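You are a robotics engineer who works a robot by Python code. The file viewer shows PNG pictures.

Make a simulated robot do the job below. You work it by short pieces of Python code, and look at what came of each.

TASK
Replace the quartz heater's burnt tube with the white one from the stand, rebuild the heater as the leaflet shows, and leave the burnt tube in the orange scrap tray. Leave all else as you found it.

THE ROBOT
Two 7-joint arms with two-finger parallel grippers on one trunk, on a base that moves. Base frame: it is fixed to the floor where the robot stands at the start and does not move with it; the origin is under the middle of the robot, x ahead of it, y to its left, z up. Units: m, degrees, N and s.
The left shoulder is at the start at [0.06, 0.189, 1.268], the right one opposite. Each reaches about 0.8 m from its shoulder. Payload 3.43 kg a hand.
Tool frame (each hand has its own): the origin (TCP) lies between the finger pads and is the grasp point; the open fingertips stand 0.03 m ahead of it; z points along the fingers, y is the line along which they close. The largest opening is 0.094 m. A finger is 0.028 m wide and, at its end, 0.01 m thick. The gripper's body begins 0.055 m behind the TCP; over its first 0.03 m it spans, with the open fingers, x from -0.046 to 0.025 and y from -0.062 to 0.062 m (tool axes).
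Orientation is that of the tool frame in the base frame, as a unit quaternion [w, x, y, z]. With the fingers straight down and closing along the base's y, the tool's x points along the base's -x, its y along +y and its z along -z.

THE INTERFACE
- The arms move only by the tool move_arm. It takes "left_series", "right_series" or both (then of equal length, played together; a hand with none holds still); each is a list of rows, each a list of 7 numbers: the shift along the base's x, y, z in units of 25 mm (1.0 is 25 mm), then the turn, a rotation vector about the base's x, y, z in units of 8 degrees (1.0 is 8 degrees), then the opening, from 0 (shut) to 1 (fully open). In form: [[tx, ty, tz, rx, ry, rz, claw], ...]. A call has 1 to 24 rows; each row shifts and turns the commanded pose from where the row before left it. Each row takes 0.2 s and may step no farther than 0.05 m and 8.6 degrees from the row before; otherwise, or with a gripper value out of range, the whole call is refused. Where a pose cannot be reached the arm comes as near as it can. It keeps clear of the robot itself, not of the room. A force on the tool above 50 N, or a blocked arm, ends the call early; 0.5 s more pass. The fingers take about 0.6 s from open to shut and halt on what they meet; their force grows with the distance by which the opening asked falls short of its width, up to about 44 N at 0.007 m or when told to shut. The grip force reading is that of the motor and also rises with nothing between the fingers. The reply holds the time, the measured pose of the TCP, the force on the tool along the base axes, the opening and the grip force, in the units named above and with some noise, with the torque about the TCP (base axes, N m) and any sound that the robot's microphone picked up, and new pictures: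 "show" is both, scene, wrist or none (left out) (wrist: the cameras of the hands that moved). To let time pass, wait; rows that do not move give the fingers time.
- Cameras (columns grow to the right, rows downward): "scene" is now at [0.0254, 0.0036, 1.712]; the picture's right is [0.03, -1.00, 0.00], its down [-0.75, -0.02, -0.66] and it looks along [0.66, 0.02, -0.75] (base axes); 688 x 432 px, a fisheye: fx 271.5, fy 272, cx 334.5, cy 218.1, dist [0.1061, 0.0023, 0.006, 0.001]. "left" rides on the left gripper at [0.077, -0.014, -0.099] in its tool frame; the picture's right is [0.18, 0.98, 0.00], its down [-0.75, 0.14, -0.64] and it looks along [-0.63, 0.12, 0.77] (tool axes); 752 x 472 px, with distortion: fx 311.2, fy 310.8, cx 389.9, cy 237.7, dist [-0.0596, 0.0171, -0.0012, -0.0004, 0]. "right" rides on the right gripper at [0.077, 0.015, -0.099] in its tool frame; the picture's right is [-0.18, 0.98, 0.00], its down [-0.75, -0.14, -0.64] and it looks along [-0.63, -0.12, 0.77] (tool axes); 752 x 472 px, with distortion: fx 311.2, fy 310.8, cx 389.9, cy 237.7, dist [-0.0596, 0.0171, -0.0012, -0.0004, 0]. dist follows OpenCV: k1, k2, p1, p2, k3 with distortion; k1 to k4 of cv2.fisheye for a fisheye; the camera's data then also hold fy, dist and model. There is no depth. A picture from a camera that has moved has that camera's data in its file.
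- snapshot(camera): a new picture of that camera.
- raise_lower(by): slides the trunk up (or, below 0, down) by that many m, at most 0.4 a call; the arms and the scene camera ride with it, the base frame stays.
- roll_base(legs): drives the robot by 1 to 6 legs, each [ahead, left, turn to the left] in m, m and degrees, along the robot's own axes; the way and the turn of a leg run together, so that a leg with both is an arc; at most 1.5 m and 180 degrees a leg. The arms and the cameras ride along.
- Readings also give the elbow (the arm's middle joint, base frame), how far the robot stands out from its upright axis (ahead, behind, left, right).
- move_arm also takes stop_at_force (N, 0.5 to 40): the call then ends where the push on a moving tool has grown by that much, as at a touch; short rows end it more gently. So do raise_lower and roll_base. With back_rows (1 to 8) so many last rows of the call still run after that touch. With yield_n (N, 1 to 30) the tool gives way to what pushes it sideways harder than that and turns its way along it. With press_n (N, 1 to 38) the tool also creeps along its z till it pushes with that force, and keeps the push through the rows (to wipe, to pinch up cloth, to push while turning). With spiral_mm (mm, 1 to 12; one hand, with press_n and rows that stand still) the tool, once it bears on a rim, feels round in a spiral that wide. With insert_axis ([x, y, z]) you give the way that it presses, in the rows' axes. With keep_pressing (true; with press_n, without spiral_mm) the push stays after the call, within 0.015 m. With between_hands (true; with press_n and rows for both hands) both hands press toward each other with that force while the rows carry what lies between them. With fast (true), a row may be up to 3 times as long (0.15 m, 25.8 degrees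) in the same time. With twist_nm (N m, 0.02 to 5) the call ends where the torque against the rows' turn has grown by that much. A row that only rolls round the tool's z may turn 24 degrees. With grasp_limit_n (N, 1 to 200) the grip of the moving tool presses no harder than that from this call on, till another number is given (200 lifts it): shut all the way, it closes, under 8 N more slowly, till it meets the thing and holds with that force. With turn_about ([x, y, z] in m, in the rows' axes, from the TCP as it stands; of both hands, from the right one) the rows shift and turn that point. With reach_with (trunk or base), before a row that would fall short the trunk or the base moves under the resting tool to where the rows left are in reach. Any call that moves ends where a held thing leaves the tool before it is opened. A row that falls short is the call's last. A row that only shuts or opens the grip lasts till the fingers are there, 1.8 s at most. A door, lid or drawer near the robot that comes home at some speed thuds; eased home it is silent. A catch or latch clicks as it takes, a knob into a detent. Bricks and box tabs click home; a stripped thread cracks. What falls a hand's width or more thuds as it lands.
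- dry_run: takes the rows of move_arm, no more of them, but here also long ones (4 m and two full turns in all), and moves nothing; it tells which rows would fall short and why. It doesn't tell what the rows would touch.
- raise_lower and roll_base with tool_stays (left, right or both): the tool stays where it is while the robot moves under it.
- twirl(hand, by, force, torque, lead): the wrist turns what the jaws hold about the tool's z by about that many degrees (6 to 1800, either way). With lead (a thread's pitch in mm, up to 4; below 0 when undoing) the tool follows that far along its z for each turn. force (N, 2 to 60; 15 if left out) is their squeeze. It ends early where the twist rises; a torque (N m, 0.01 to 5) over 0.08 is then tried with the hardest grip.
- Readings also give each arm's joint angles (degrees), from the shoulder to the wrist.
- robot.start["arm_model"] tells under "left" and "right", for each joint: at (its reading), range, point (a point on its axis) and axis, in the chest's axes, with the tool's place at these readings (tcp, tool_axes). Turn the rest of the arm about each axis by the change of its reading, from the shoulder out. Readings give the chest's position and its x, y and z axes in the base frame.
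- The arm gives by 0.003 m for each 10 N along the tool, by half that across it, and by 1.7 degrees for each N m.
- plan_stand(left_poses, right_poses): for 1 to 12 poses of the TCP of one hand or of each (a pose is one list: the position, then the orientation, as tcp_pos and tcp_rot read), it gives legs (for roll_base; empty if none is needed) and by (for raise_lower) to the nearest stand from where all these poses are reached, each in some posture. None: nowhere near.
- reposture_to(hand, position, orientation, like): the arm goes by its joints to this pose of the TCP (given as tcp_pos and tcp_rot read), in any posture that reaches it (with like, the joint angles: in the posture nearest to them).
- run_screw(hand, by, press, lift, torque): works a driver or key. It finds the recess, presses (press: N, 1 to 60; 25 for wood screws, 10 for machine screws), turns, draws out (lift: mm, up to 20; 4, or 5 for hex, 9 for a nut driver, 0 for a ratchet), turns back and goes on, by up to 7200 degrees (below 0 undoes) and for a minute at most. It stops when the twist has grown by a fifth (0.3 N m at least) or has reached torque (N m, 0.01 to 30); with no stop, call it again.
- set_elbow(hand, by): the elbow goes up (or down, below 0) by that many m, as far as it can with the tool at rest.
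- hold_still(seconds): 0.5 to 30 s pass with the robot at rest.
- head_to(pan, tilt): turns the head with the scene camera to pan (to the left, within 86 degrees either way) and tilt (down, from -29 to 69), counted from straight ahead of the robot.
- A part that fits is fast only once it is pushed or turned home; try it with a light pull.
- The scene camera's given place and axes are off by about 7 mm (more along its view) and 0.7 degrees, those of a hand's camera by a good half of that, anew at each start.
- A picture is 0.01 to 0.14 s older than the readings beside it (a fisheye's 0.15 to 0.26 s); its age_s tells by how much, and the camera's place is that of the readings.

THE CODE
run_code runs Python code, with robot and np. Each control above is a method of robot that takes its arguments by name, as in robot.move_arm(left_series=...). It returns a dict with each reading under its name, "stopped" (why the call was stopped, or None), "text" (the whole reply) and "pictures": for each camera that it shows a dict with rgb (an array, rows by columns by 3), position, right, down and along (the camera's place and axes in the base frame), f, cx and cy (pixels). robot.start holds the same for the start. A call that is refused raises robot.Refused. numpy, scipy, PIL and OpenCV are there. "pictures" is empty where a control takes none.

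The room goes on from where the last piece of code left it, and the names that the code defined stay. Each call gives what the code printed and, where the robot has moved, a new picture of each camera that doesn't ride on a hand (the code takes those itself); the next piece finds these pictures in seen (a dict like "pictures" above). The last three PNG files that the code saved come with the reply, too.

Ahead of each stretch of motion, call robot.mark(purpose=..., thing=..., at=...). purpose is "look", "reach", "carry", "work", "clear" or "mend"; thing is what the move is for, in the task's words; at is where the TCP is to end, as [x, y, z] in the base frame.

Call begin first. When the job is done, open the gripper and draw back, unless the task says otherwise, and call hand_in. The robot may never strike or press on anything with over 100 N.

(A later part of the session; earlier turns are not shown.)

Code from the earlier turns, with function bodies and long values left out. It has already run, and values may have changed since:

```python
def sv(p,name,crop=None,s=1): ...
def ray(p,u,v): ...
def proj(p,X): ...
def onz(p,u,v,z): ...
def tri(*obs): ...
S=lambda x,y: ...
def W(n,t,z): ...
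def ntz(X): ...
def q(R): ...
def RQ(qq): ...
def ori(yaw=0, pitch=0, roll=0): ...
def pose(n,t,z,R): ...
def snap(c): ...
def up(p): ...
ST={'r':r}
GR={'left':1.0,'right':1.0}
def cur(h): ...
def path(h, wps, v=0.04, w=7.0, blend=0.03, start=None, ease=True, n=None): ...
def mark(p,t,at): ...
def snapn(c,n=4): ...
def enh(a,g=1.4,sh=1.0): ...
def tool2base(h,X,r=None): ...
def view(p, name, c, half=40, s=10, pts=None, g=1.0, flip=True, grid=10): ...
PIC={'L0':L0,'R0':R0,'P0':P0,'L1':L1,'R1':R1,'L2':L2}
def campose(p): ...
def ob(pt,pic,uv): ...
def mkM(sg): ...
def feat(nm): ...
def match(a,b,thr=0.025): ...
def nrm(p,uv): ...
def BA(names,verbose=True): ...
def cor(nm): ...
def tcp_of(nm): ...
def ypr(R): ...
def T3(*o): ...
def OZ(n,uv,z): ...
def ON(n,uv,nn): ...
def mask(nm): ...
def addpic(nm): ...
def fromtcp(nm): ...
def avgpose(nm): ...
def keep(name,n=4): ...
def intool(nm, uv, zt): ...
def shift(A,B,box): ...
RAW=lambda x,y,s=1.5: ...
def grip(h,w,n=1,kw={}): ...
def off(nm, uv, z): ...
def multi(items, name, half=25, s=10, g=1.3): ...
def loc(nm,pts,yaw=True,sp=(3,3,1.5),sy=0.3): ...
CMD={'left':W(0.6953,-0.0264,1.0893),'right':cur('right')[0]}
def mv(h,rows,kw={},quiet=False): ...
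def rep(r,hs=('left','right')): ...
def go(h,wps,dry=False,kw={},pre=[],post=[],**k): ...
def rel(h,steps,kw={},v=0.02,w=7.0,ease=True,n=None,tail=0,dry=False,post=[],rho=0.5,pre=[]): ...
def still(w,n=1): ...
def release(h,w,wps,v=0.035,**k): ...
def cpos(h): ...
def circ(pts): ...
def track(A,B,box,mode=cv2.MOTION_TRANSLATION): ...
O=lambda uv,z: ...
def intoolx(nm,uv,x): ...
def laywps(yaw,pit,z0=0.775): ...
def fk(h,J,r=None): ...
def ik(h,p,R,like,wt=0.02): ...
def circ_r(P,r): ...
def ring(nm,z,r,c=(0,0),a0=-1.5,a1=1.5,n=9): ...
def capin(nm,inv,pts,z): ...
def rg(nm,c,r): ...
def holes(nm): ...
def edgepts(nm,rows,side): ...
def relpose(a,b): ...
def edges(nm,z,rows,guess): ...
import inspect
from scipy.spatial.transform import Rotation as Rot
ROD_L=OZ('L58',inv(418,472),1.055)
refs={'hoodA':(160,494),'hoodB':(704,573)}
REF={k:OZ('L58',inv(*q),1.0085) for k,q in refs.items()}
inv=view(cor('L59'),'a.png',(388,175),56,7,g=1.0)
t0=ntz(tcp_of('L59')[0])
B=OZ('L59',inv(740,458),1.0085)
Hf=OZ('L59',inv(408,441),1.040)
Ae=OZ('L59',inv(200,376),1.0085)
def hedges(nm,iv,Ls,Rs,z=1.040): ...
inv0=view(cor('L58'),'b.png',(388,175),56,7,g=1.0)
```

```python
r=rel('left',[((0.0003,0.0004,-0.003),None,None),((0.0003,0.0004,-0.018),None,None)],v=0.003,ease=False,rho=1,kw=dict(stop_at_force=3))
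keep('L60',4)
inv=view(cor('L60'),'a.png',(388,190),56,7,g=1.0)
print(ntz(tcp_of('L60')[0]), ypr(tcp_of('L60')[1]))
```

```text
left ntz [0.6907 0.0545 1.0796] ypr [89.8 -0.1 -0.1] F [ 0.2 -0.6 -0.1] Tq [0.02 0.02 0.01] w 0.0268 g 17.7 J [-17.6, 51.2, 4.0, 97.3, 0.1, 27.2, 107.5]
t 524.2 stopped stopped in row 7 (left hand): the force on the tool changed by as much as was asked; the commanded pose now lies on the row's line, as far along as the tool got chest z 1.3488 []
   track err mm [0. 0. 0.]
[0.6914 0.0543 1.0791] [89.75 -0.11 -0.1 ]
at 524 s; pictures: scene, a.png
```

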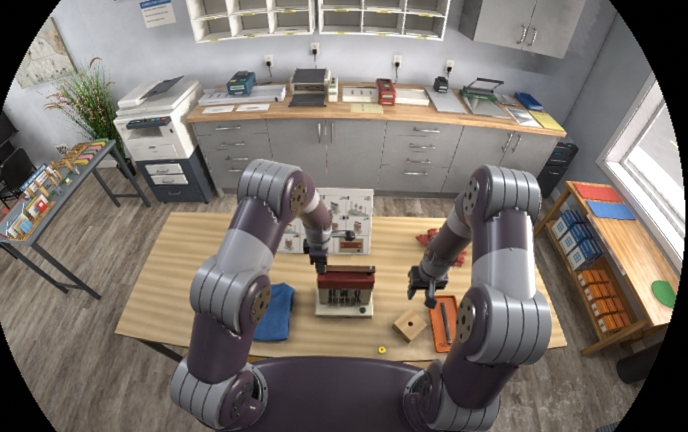

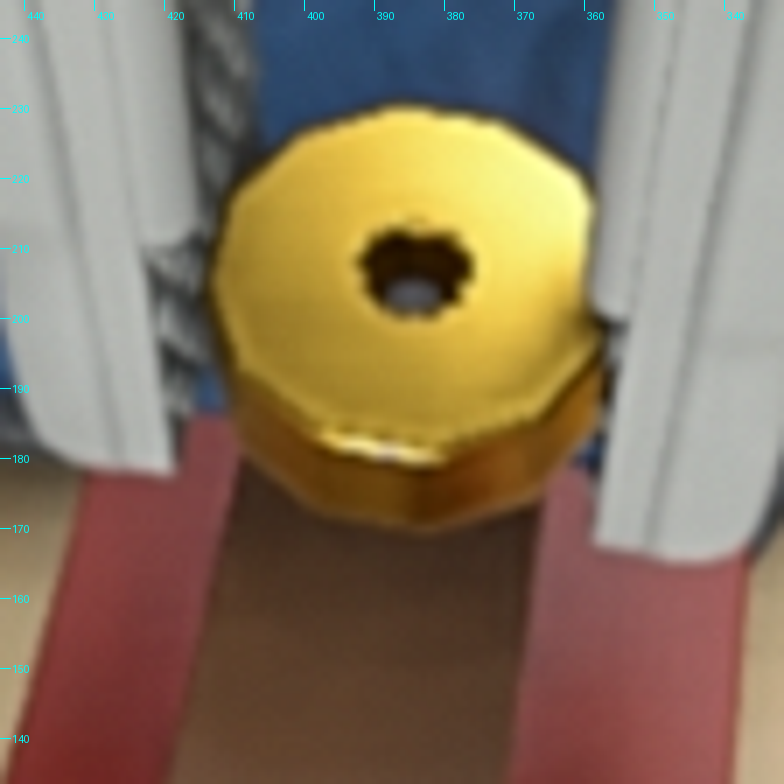

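```python
mark('work','left brass nut',(0.691,0.0545,1.074))
r=robot.twirl(hand='left',by=1800,force=20,lead=1.25)
ST['r']=r;print(r['text'])
```

```text
clock: 582.8
left_tcp_pos: [0.6446, 0.2503, 1.0776]
left_tcp_rot: [-0.004, 0.974, 0.227, -0.005]
left_ft_force: [0.2, -0.1, 0.5]
left_mean force: [-0.3, -0.16, -0.07]
left_wrist_torque: [0.0, 0.0, 0.02]
left_gripper_width: 0.0413
left_grasp_force: 0.0
left_joint angles: [-18.0, 40.4, 27.0, 81.8, -0.6, 31.4, -151.9]
left_elbow: [0.4779, 0.2546, 1.4957]
right_tcp_pos: [0.6345, -0.0578, 1.0913]
right_tcp_rot: [0.003, -0.145, 0.989, 0.0]
right_ft_force: [0.3, 0.5, 0.0]
right_mean force: [-0.14, -0.04, -0.1]
right_wrist_torque: [0.02, -0.01, -0.02]
right_gripper_width: 0.0423
right_grasp_force: 0.0
right_joint angles: [8.5, 23.4, 33.5, 109.9, -0.4, 12.8, -8.0]
right_elbow: [0.5366, -0.0701, 1.55]
trunk travel left (down, up): [-0.92, 0.07]
robot x, y, heading: [0.2108, 0.0607, 16.9]
stands out: [0.573, 0.248, 0.271, 0.284]
chest position: [0.2133, 0.0612, 1.3489]
chest axes: [[0.9575, 0.2885, -0.0019], [-0.2885, 0.9575, 0.0006], [0.002, 0.0, 1.0]]
head pan, tilt: [1.9, 48.6]
fingers rolled: 1160.0
strokes: 7
at 583 s; pictures: scene
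```

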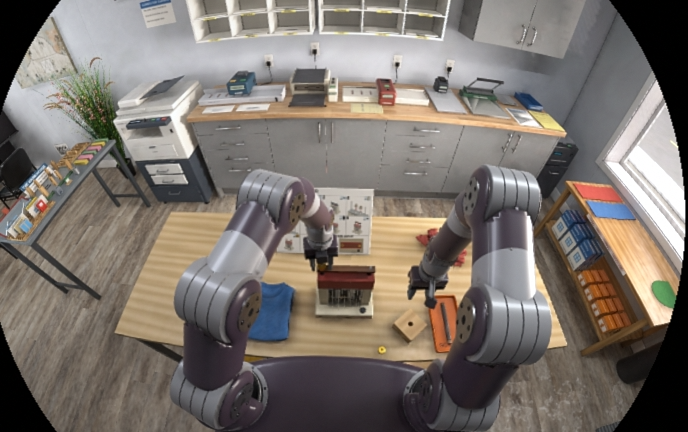

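```python
print(r['stopped'], [k for k in r.keys()])
CMD['left']=cur('left')[0];GR['left']=0.0413/0.094
keep('L61',4)
inv=view(cor('L61'),'a.png',(388,200),56,7,g=1.0)
sv(up(PIC['L61']),'b.png',s=1.5)
print(ntz(tcp_of('L61')[0]), ypr(tcp_of('L61')[1]))
```

```text
None ['stopped', 'text', 'clock', 'left_tcp_pos', 'left_tcp_rot', 'left_ft_force', 'left_mean force', 'left_wrist_torque', 'left_gripper_width', 'left_grasp_force', 'left_joint angles', 'left_elbow', 'right_tcp_pos', 'right_tcp_rot', 'right_ft_force', 'right_mean force', 'right_wrist_torque', 'right_gripper_width', 'right_grasp_force', 'right_joint angles', 'right_elbow', 'trunk travel left (down, up)', 'robot x, y, heading', 'stands out', 'chest position', 'chest axes', 'head pan, tilt', 'fingers rolled', 'strokes', 'pictures']
[0.69   0.0529 1.0775] [-170.61    0.44   -0.63]
at 583 s; pictures: a.png, b.png
```

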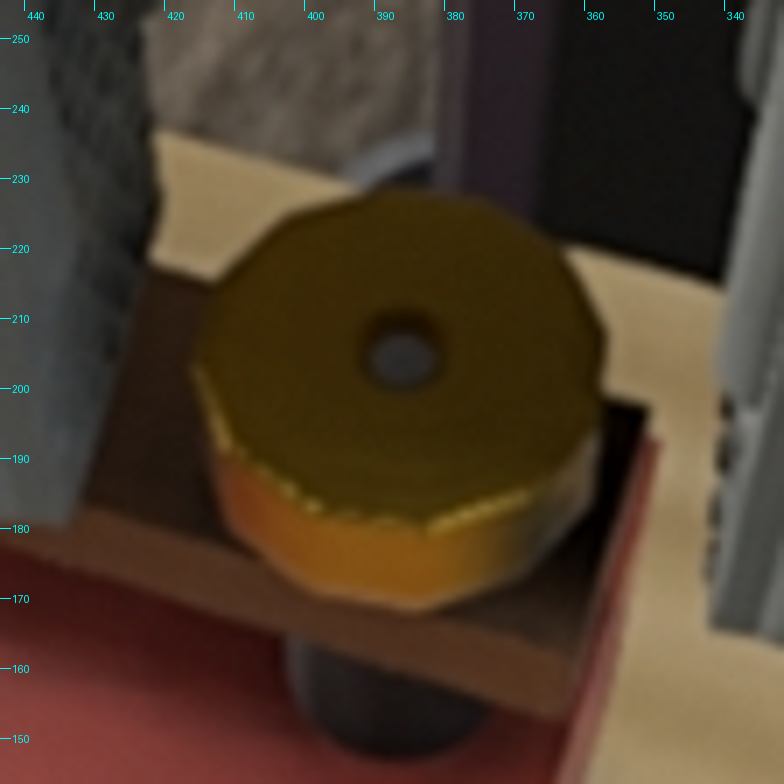

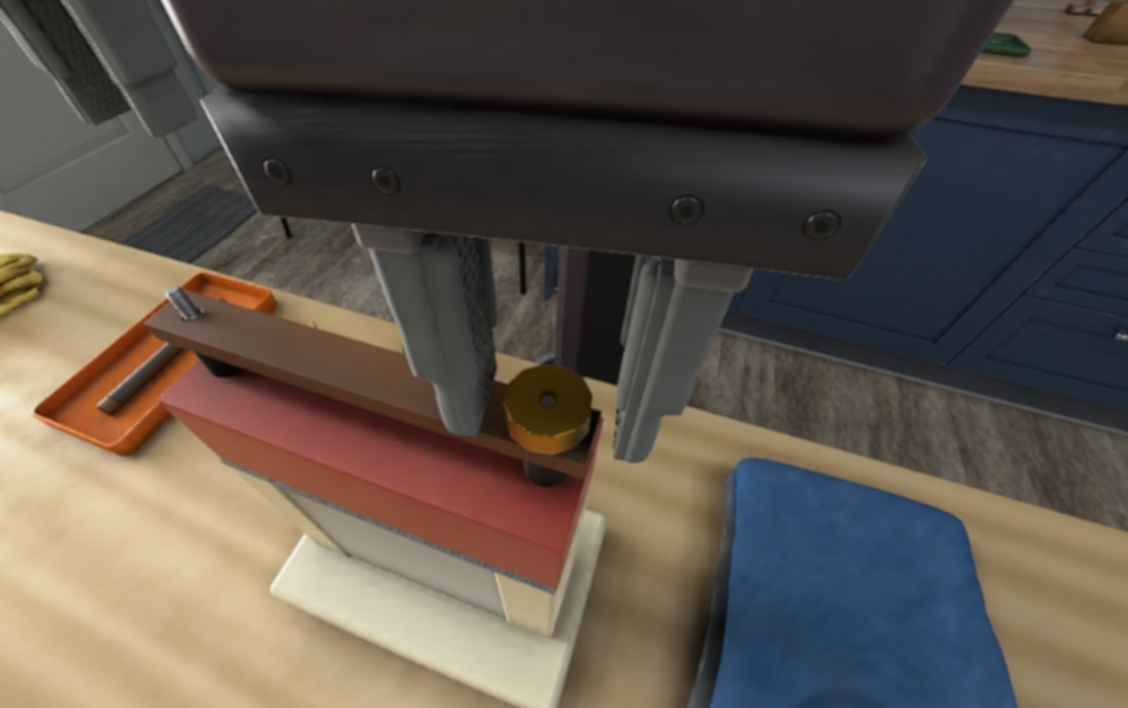

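```python
r=robot.twirl(hand='left',by=900,force=20,lead=1.25)
ST['r']=r
def short(r,h): print('\n'.join(l for l in r['text'].split('\n') if not l.startswith(('right' if h=='left' else 'left','trunk','robot x','stands','chest','head'))), '\nstopped:',r['stopped'])
short(r,'left')
CMD['left']=cur('left')[0];GR['left']=r['left_gripper_width']/0.094
keep('L62',4)
inv=view(cor('L62'),'a.png',(388,200),56,7,g=1.0)
sv(up(PIC['L62']),'b.png',s=1.5)
print(ntz(tcp_of('L62')[0]), ypr(tcp_of('L62')[1]))
```

```text
clock: 631.1
left_tcp_pos: [0.6458, 0.2518, 1.0786]
left_tcp_rot: [-0.006, 0.379, 0.926, 0.002]
left_ft_force: [0.6, 0.2, 0.6]
left_mean force: [-0.2, -0.01, 0.03]
left_wrist_torque: [0.02, 0.0, 0.04]
left_gripper_width: 0.041
left_grasp_force: 0.1
left_joint angles: [-18.0, 39.4, 29.2, 79.9, -0.8, 32.0, -42.6]
left_elbow: [0.4761, 0.2533, 1.4966]
fingers rolled: 430.0
strokes: 6
stopped: it turns too hard, or the strokes slip, at about 0.32 N m 
stopped: it turns too hard, or the strokes slip, at about 0.32 N m
[0.6914 0.0532 1.0786] [-61.48  -0.71  -0.05]
at 631 s; pictures: scene, a.png, b.png
```

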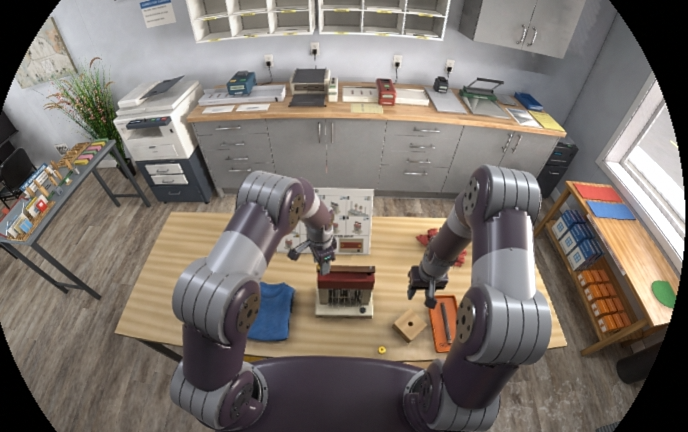

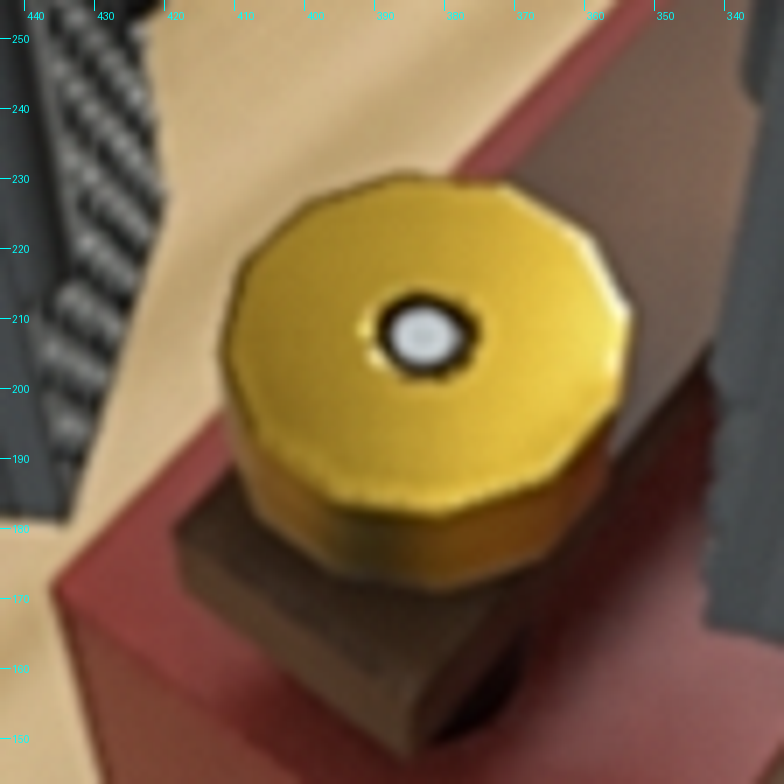

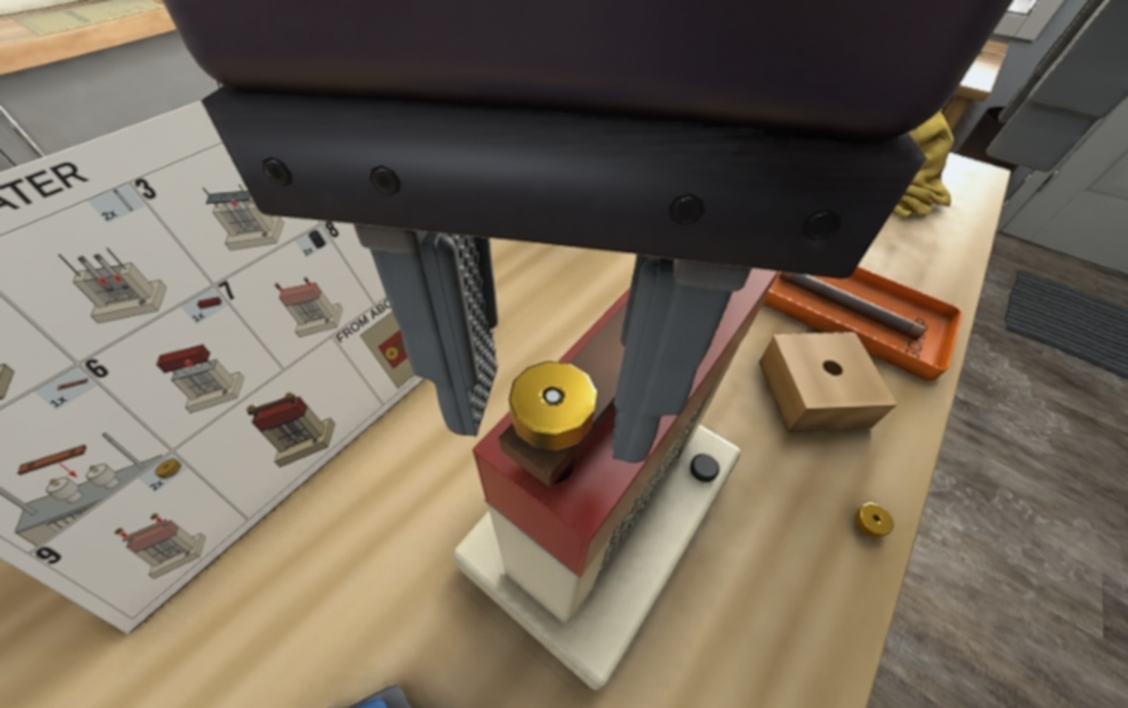

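```python
p=cpos('left');print(p)
wL=[((p[0],p[1],1.12),None,None,0.025),((0.66,0.11,1.135),ori(-35,0,0),None),((0.60,0.20,1.12),ori(0,0,0),None)]
go('left',wL,dry=True,v=0.035)
CMD['right']=cur('right')[0]
wR=[((0.535,-0.195,0.97),ori(0,0,0),0.042),((0.5026,-0.1661,0.845),None,0.042)]
go('right',wR,dry=True,v=0.035)
print('right nut seen from left cam',OZ('L62',RAW(875,517),0.784))
```

```text
[0.6911 0.0532 1.0786]
12 every row is in reach
10 every row is in reach
right nut seen from left cam [ 0.5055 -0.1672  0.784 ]
at 631 s; pictures: scene
```

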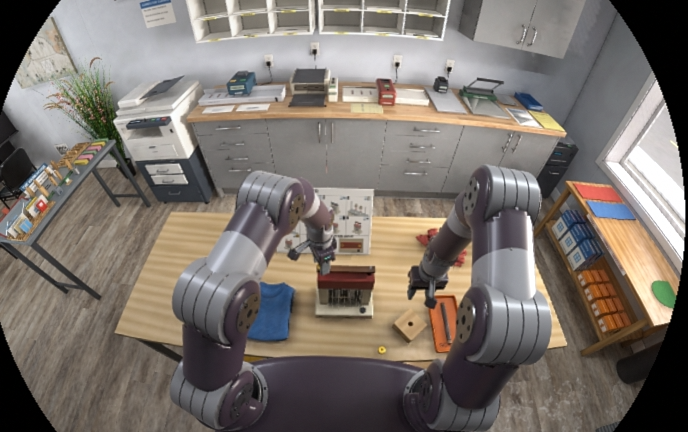

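```python
mark('clear','left brass nut',(0.60,0.20,1.12))
r=go('left',wL,v=0.035)
mark('reach','right brass nut',(0.5026,-0.1661,0.8031))
r=go('right',wR,v=0.035)
keep('R65',4);keep('L63',4)
sv(up(PIC['R65']),'a.png',s=1.5)
sv(up(PIC['L63']),'b.png',s=1.5)
inv=view(cor('R65'),'c.png',(392,166),36,11,g=1.0)
print(ntz(tcp_of('R65')[0]), ypr(tcp_of('R65')[1]))
```

```text
left ntz [0.6    0.1999 1.1177] ypr [ 0.1  0.1 -0.1] F [0.3 0.2 0.2] Tq [ 0.    0.01 -0.04] w 0.041 g 0.1 J [2.9, 16.0, 38.2, 105.7, 0.5, 20.0, -3.0]
t 634.0 stopped None chest z 1.3479 []
   track err mm [ 0.  -0.1 -2.3]
right ntz [ 0.5005 -0.1636  0.8422] ypr [-0.2  0.1 -0. ] F [ 1.1 -0.  -0.2] Tq [ 0.02  0.02 -0.01] w 0.0423 g 0.1 J [-7.4, 68.6, 45.1, 85.9, 0.3, -19.7, 7.2]
t 636.4 stopped None chest z 1.3515 []
   track err mm [-2.1  2.5 -2.8]
[ 0.5002 -0.1642  0.8422] [-0.15  0.05  0.  ]
at 636 s; pictures: scene, a.png, b.png, c.png
```

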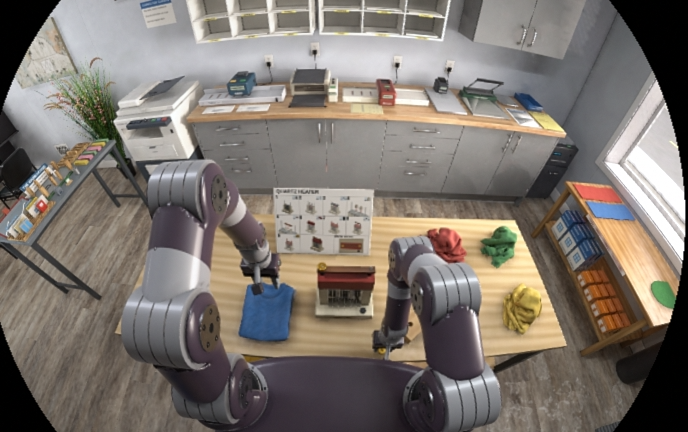

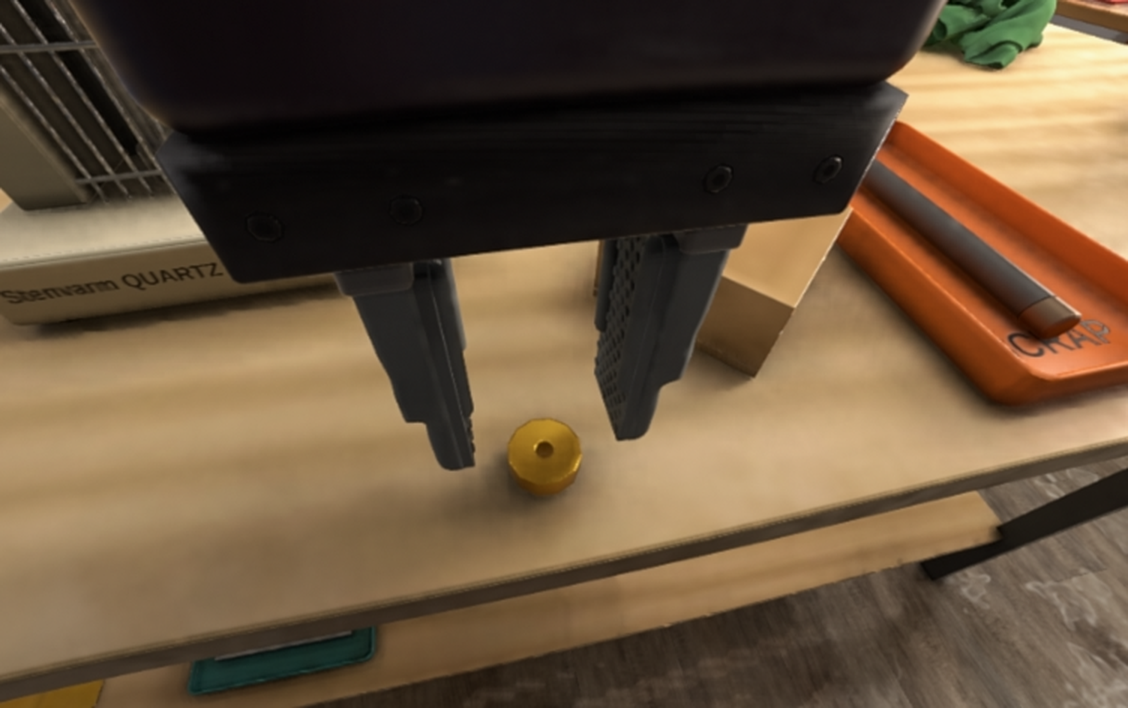

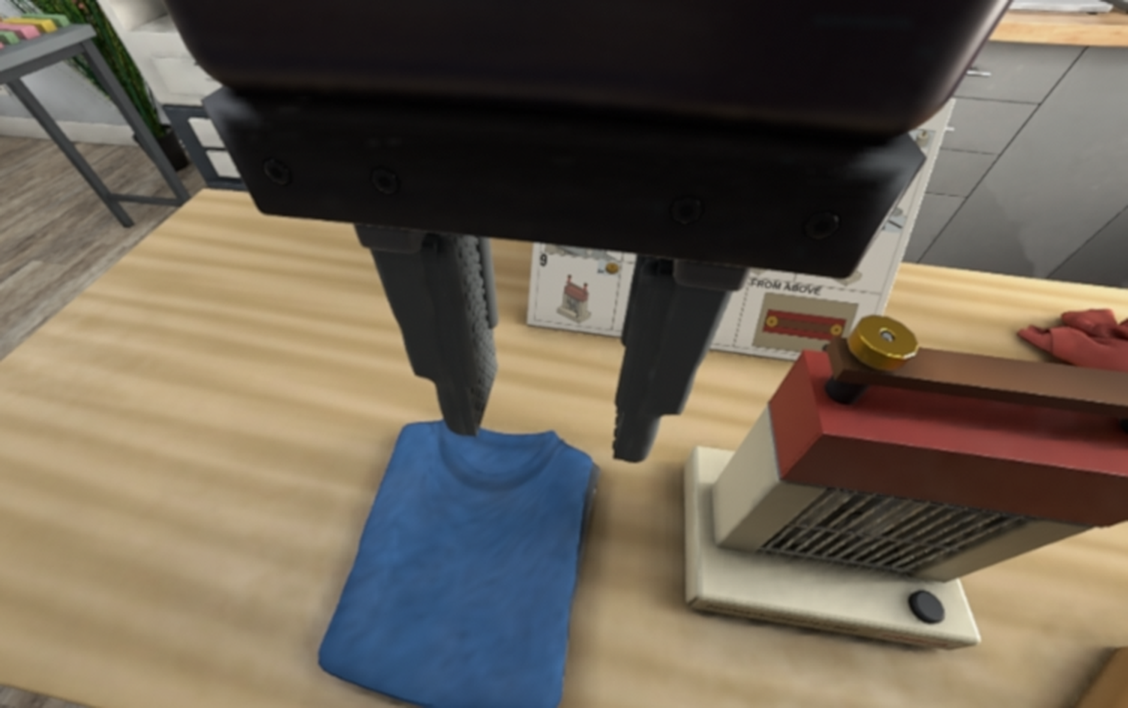

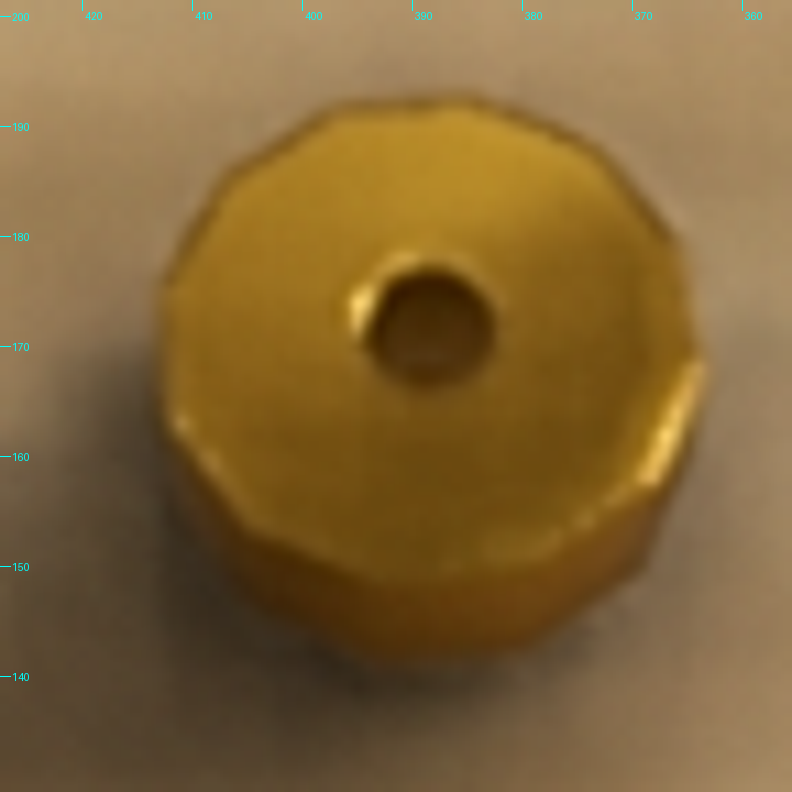

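```python
pts=[(335,105),(472,95),(595,143),(682,245),(706,368),(658,488),(540,562),(385,585),(250,530),(170,425),(162,288),(228,175)]
for z in (0.783,0.784):
    P=np.array([off('R65',inv(*q),z) for q in pts]);cc,rr=circ(P)
    ang=np.degrees(np.arctan2(P[:,1]-cc[1],P[:,0]-cc[0]))
    print(z,cc,rr,off('R65',inv(431,327),z),(ang%30).round(0))
print(ntz(cur('right')[0]-CMD['right']))
```

```text
0.783 [ 0.0039 -0.0026] 0.014009553850515635 [ 0.004  -0.0026 -0.0592] [10. 10. 10.  9. 10. 11. 12. 10. 10. 12. 10.  9.]
0.784 [ 0.0034 -0.0025] 0.013920125033450727 [ 0.0034 -0.0025 -0.0582] [10. 10. 10.  9. 10. 11. 12. 10. 10. 12. 10.  9.]
[-0.0021  0.0025 -0.0028]
at 636 s; pictures: none, as the robot has not moved
```

```python
dR=Rot.from_euler('z',-4.5,degrees=True)
r=rel('right',[((0.0034,-0.0025,-0.018),dR,0.04),((0.0034,-0.0025,-0.0387),dR,0.036)],v=0.012,post=still(0,3),kw=dict(grasp_limit_n=20))
keep('R66',4)
inv=view(cor('R66'),'a.png',(392,205),48,8,g=1.0)
print(ntz(tcp_of('R66')[0]), ypr(tcp_of('R66')[1]))
```

```text
right ntz [ 0.504  -0.1657  0.8044] ypr [-4.6  0.1 -0.1] F [-1.4 -0.7  2.7] Tq [0.03 0.01 0.01] w 0.0266 g 18.0 J [-6.7, 77.1, 43.0, 77.8, 0.3, -17.9, 10.9]
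t 639.0 stopped None chest z 1.3515 []
   track err mm [-0.9  1.7 -0.5]
[ 0.5038 -0.1668  0.8048] [-4.62  0.04 -0.15]
at 639 s; pictures: scene, a.png
```

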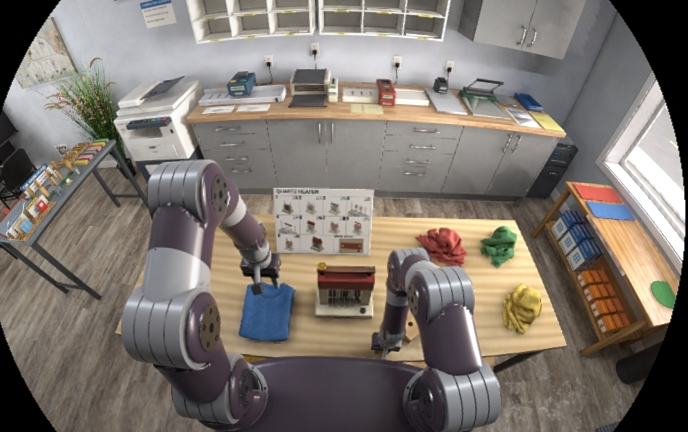

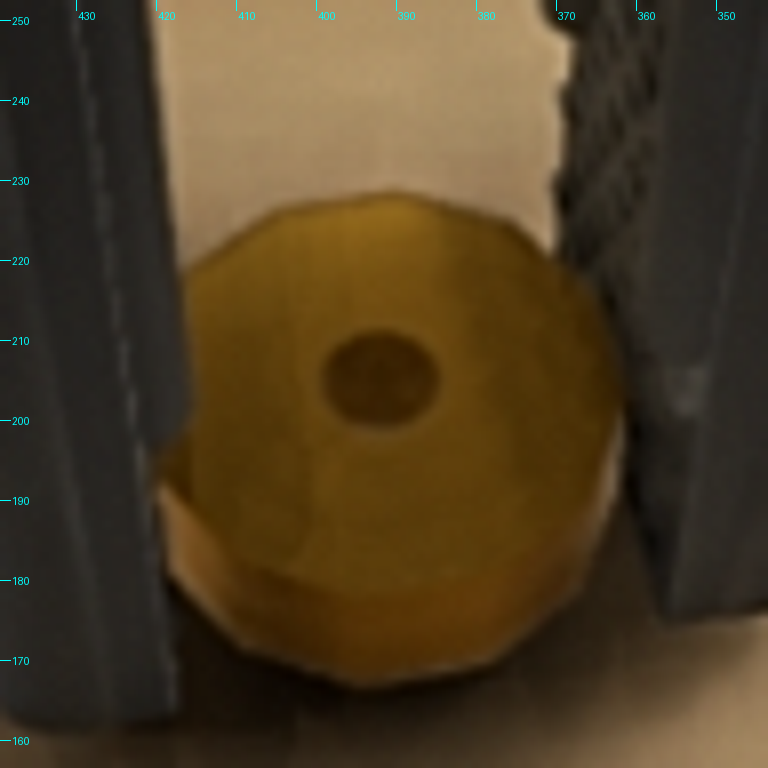

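```python
nutR=intool('R66',inv(381,379),0.0205);print(nutR)
wR=[((0.504,-0.166,0.85),None,None),((0.515,-0.162,0.95),None,None),((0.59,-0.135,1.07),ori(0,0,0),None),((0.668,-0.110,1.128),None,None),((0.6945,-0.1038,1.124),None,None,0.02)]
go('right',wR,dry=True,v=0.038)
```

```text
[-0.0006 -0.0001  0.0205]
14 every row is in reach
at 639 s; pictures: scene
```

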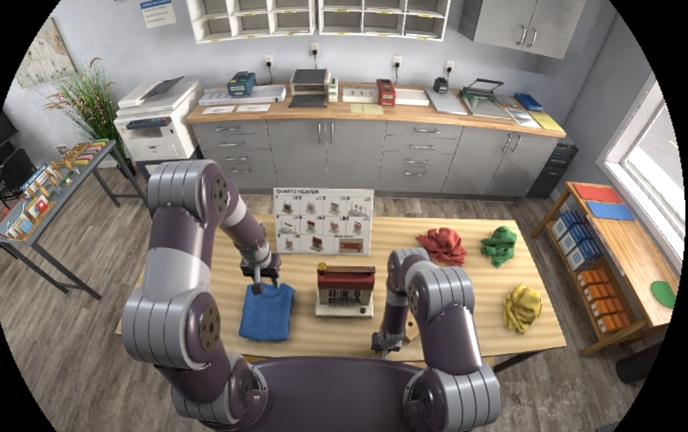

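```python
mark('carry','right brass nut',(0.6945,-0.1038,1.080))
r=go('right',wR,v=0.038)
keep('R67',4)
sv(up(PIC['R67']),'b.png',s=1.5)
inv=view(cor('R67'),'a.png',(390,175),56,7,g=1.0)
print(ntz(tcp_of('R67')[0]), ypr(tcp_of('R67')[1]))
```

```text
right ntz [ 0.6949 -0.1024  1.1249] ypr [ 0.1 -0.   0. ] F [ 0.2 -0.5 -0.1] Tq [-0.01 -0.01  0.02] w 0.0266 g 18.0 J [-12.3, 36.6, 19.8, 90.8, -0.1, 32.8, 12.1]
t 642.4 stopped None chest z 1.3515 []
   track err mm [0.4 1.4 0.9]
[ 0.6944 -0.1026  1.1249] [ 0.16 -0.03  0.  ]
at 642 s; pictures: scene, b.png, a.png
```

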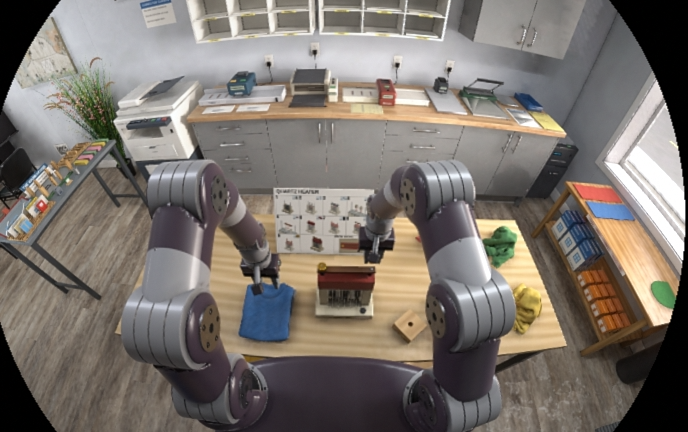

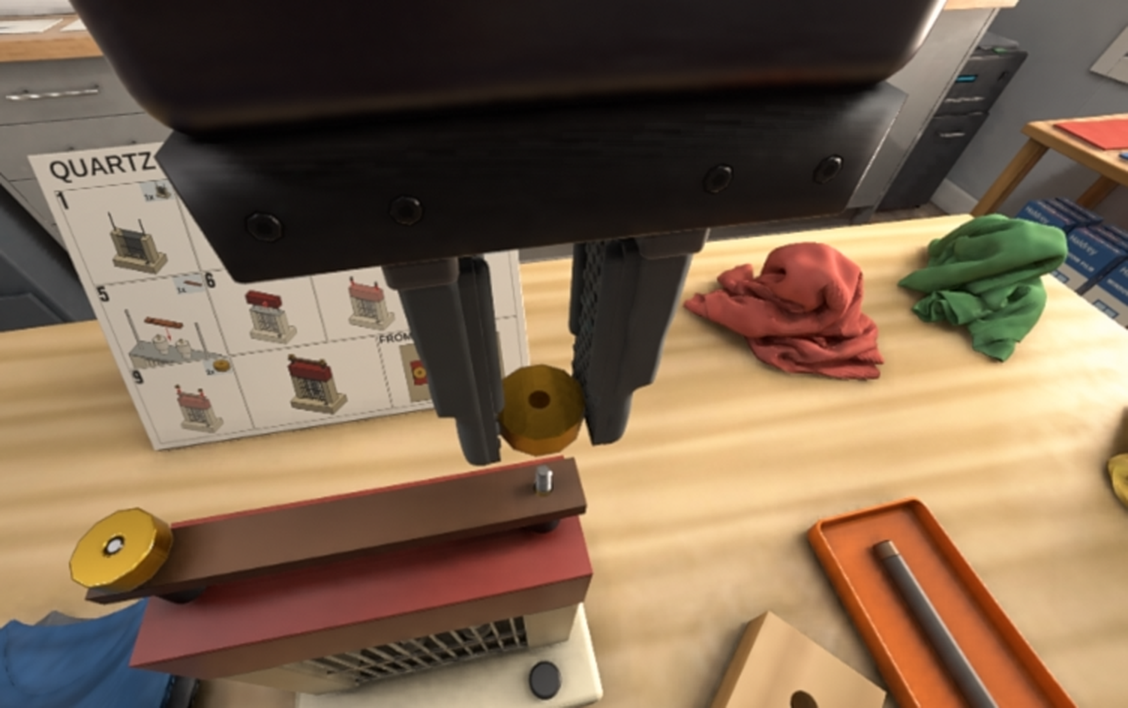

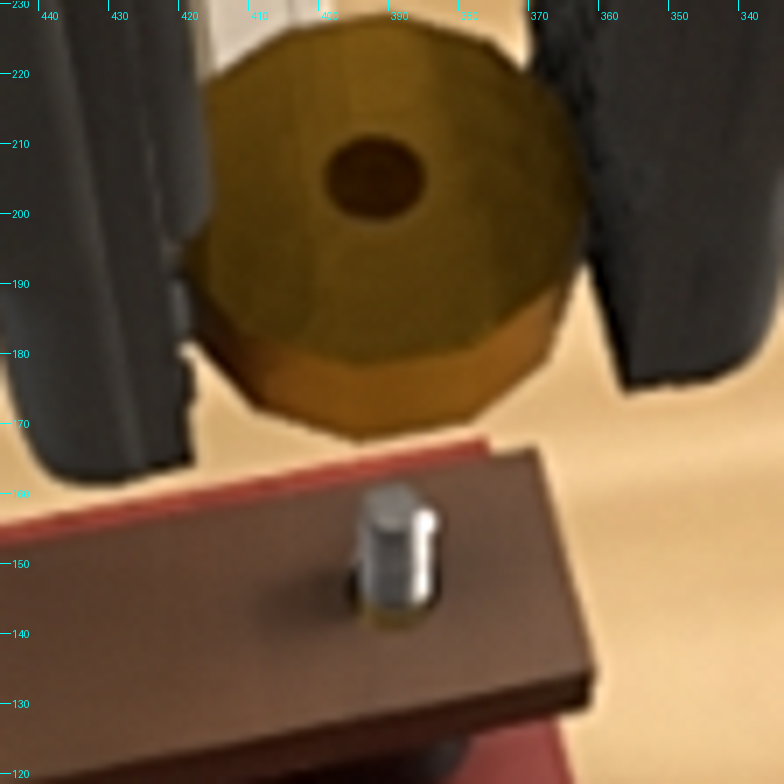

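```python
print('rod tip',off('R67',inv(393,505),1.055),OZ('R67',inv(393,505),1.055))
print('hole',off('R67',inv(394,588),1.040),OZ('R67',inv(394,588),1.040))
print('nut',intool('R67',inv(375,178),0.0205))
ROD_R=OZ('R67',inv(393,505),1.055)
REF={'corner':OZ('R67',inv(597,668),1.040),'holefront':OZ('R67',inv(393,630),1.040),'back':OZ('R67',inv(538,448),1.040)};print(REF)
print('left nut top centre',OZ('R67',RAW(115,546),1.055))
print(ntz(cur('right')[0]-CMD['right']))
```

```text
rod tip [ 0.001  -0.0015 -0.0699] [ 0.6954 -0.104   1.055 ]
hole [ 0.0003 -0.0015 -0.0849] [ 0.6947 -0.104   1.04  ]
nut [-0.0006 -0.0001  0.0205]
{'corner': array([ 0.6843, -0.1198,  1.04  ]), 'holefront': array([ 0.6909, -0.1032,  1.04  ]), 'back': array([ 0.7056, -0.1196,  1.04  ])}
left nut top centre [0.6934 0.0526 1.055 ]
[0.0004 0.0014 0.0009]
at 642 s; pictures: none, as the robot has not moved
```

```python
r=rel('right',[((0.0004,-0.0014,-0.012),None,None),((0.0004,-0.0014,-0.029),None,None)],v=0.009)
keep('R68',4)
inv=view(cor('R68'),'a.png',(390,175),56,7,g=1.0,pts=proj(cor('R68'),[W(*v) for v in REF.values()]))
print(ntz(tcp_of('R68')[0]), ypr(tcp_of('R68')[1]))
```

```text
right ntz [ 0.6948 -0.1028  1.0951] ypr [ 0.1 -0.  -0.1] F [ 0.3  0.6 -0.8] Tq [-0.01 -0.02 -0.03] w 0.0266 g 18.3 J [-12.2, 40.2, 21.0, 89.0, -0.1, 29.8, 12.0]
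t 643.6 stopped None chest z 1.3515 []
   track err mm [-0.3  1.7 -0.4]
[ 0.6946 -0.1032  1.0959] [ 0.13 -0.06 -0.1 ]
at 644 s; pictures: scene, a.png
```

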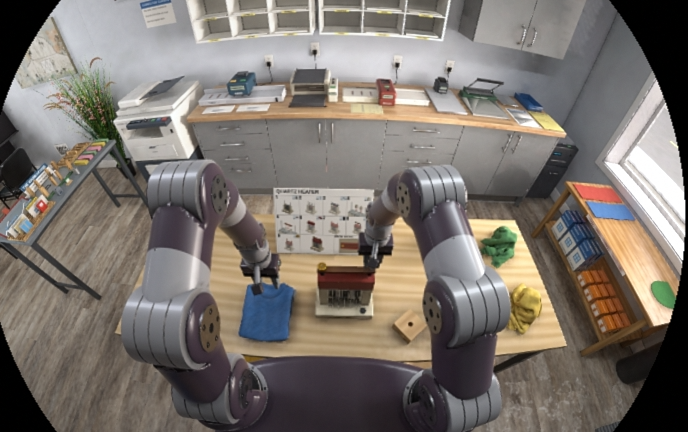

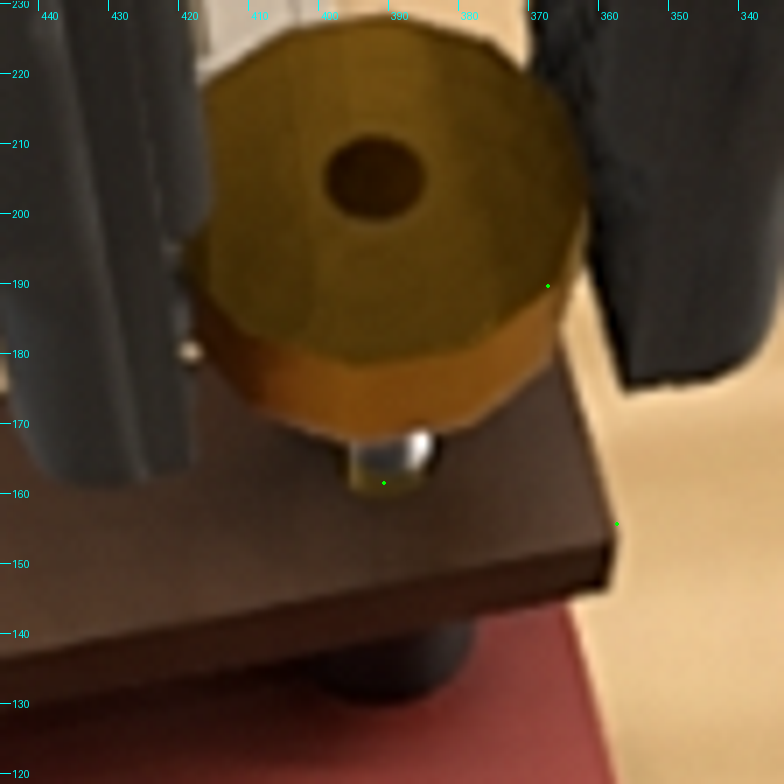

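```python
t0=ntz(tcp_of('R68')[0])
d1=OZ('R68',inv(619,535),1.040)-REF['corner'];d2=OZ('R68',inv(385,497),1.040)-REF['holefront'];print(d1,d2)
print('need',ROD_R+(d1+d2)/2-t0-np.array([0.0006,-0.0001,0]))
print('rod front at handle top',off('R68',inv(388,474),1.040))
```

```text
[-0.0009  0.      0.    ] [-0.0012  0.0002  0.    ]
need [-0.0007 -0.0006 -0.0409]
rod front at handle top [-0.003  -0.0004 -0.0559]
at 644 s; pictures: none, as the robot has not moved
```

```python
r=rel('right',[((-0.0006,0.0,-0.003),None,None),((-0.0006,0.0,-0.020),None,None)],v=0.003,ease=False,rho=1,kw=dict(stop_at_force=3))
keep('R69',4)
inv=view(cor('R69'),'a.png',(390,190),56,7,g=1.0)
print(ntz(tcp_of('R69')[0]), ypr(tcp_of('R69')[1]))
```

```text
right ntz [ 0.6946 -0.1034  1.0804] ypr [ 0.1 -0.  -0.1] F [-1.  -0.3 -0.7] Tq [-0.06  0.03  0.04] w 0.0266 g 17.4 J [-12.2, 42.1, 21.8, 88.1, -0.2, 28.0, 12.0]
t 645.5 stopped stopped in row 7 (right hand): the force on the tool changed by as much as was asked; the commanded pose now lies on the row's line, as far along as the tool got chest z 1.3515 []
   track err mm [0. 0. 0.]
[ 0.6944 -0.1039  1.0803] [ 0.13 -0.   -0.06]
at 646 s; pictures: scene, a.png
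```

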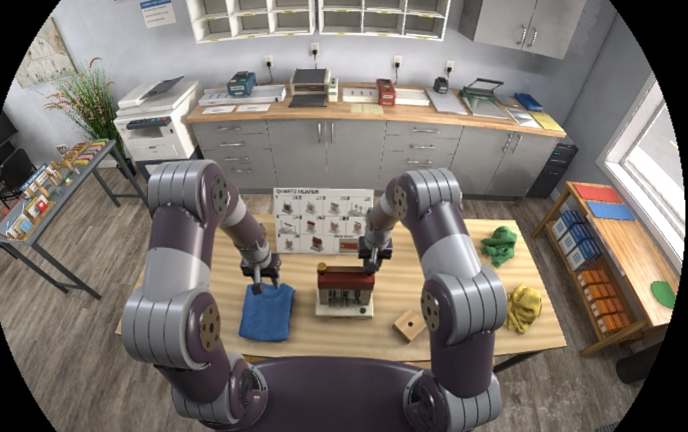

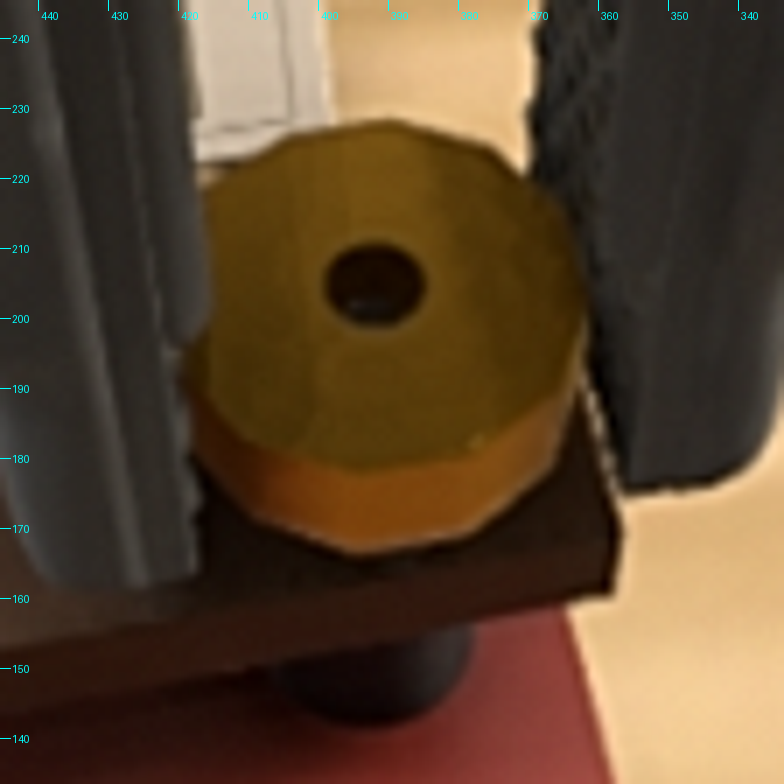

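```python
mark('work','right brass nut',(0.6945,-0.1038,1.075))
r=robot.twirl(hand='right',by=1800,force=20,lead=1.25)
ST['r']=r;short(r,'right')
CMD['right']=cur('right')[0];GR['right']=r['right_gripper_width']/0.094
keep('R70',4)
inv=view(cor('R70'),'a.png',(390,200),56,7,g=1.0)
sv(up(PIC['R70']),'b.png',s=1.5)
print(ntz(tcp_of('R70')[0]), ypr(tcp_of('R70')[1]))
```

```text
clock: 713.2
right_tcp_pos: [0.6924, 0.1034, 1.076]
right_tcp_rot: [0.001, 0.879, 0.477, -0.002]
right_ft_force: [0.5, -0.6, 0.0]
right_mean force: [-0.31, -0.28, -0.19]
right_wrist_torque: [0.03, 0.02, -0.02]
right_gripper_width: 0.0416
right_grasp_force: 0.0
right_joint angles: [-12.3, 38.3, 30.7, 81.8, -0.4, 29.2, 152.5]
right_elbow: [0.5498, 0.0239, 1.4998]
fingers rolled: 1220.0
strokes: 8 
stopped: None
[ 0.6929 -0.1033  1.0754] [-139.98    0.24    0.05]
at 713 s; pictures: scene, a.png, b.png
```

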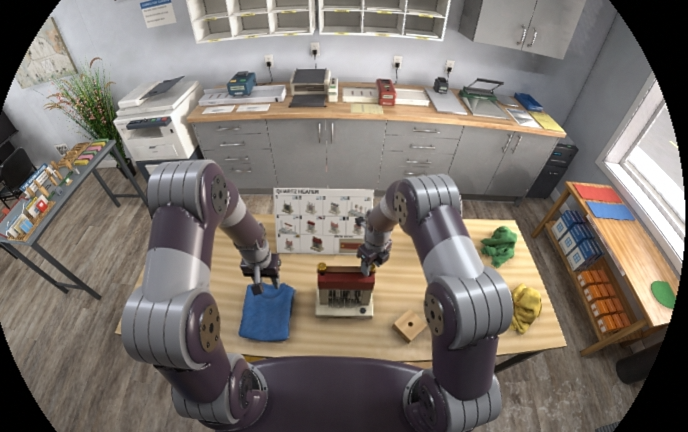

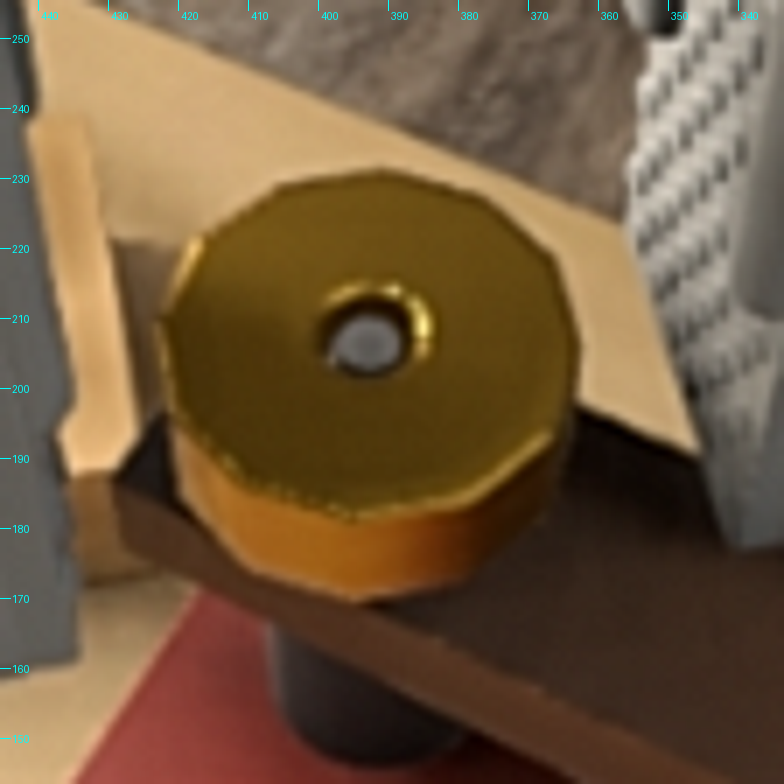

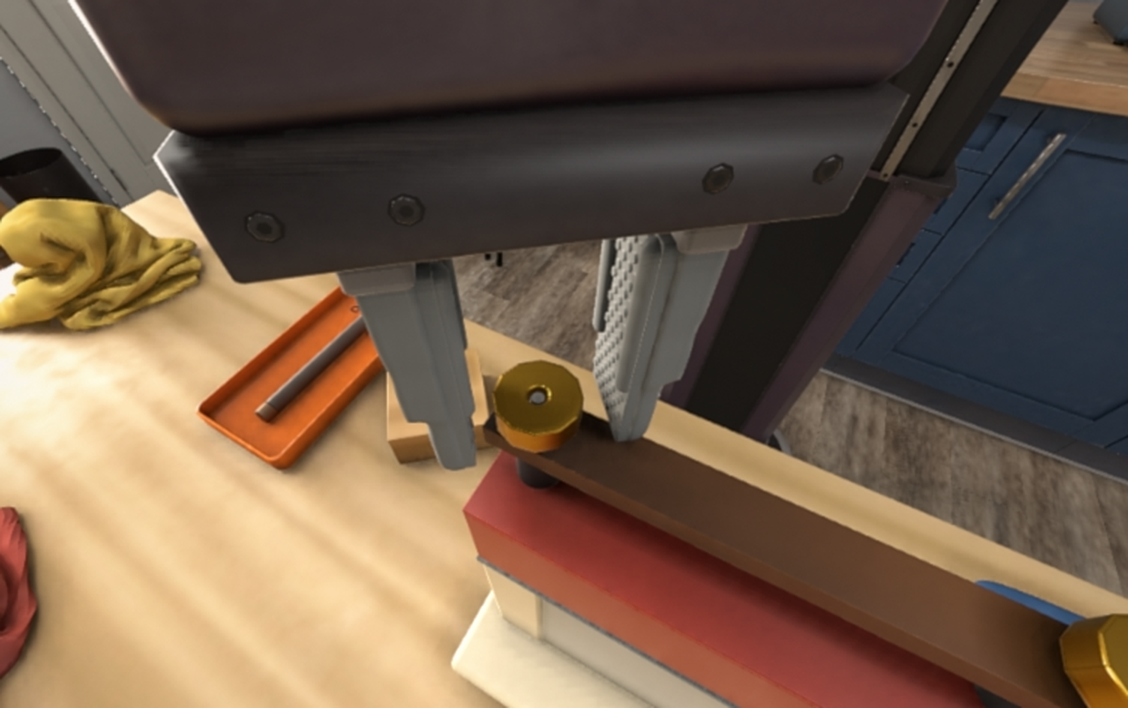

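```python
r=robot.twirl(hand='right',by=900,force=20,lead=1.25)
ST['r']=r;short(r,'right')
CMD['right']=cur('right')[0];GR['right']=r['right_gripper_width']/0.094
keep('R71',4)
inv=view(cor('R71'),'a.png',(390,200),56,7,g=1.0)
sv(up(PIC['R71']),'b.png',s=1.5)
print(ntz(tcp_of('R71')[0]), ypr(tcp_of('R71')[1]))
```

```text
clock: 761.8
right_tcp_pos: [0.6929, 0.1026, 1.0746]
right_tcp_rot: [0.001, 0.346, 0.938, -0.002]
right_ft_force: [0.0, 0.7, -0.5]
right_mean force: [-0.41, 0.41, -0.31]
right_wrist_torque: [0.02, 0.01, -0.01]
right_gripper_width: 0.042
right_grasp_force: 0.0
right_joint angles: [-12.2, 38.0, 31.5, 81.3, -0.5, 29.1, 69.9]
right_elbow: [0.5479, 0.0215, 1.502]
fingers rolled: 397.0
strokes: 7
stopped: it turns too hard, or the strokes slip, at about 0.40 N m 
stopped: it turns too hard, or the strokes slip, at about 0.40 N m
[ 0.6923 -0.1043  1.075 ] [-57.41   0.16  -0.12]
at 762 s; pictures: scene, a.png, b.png
```

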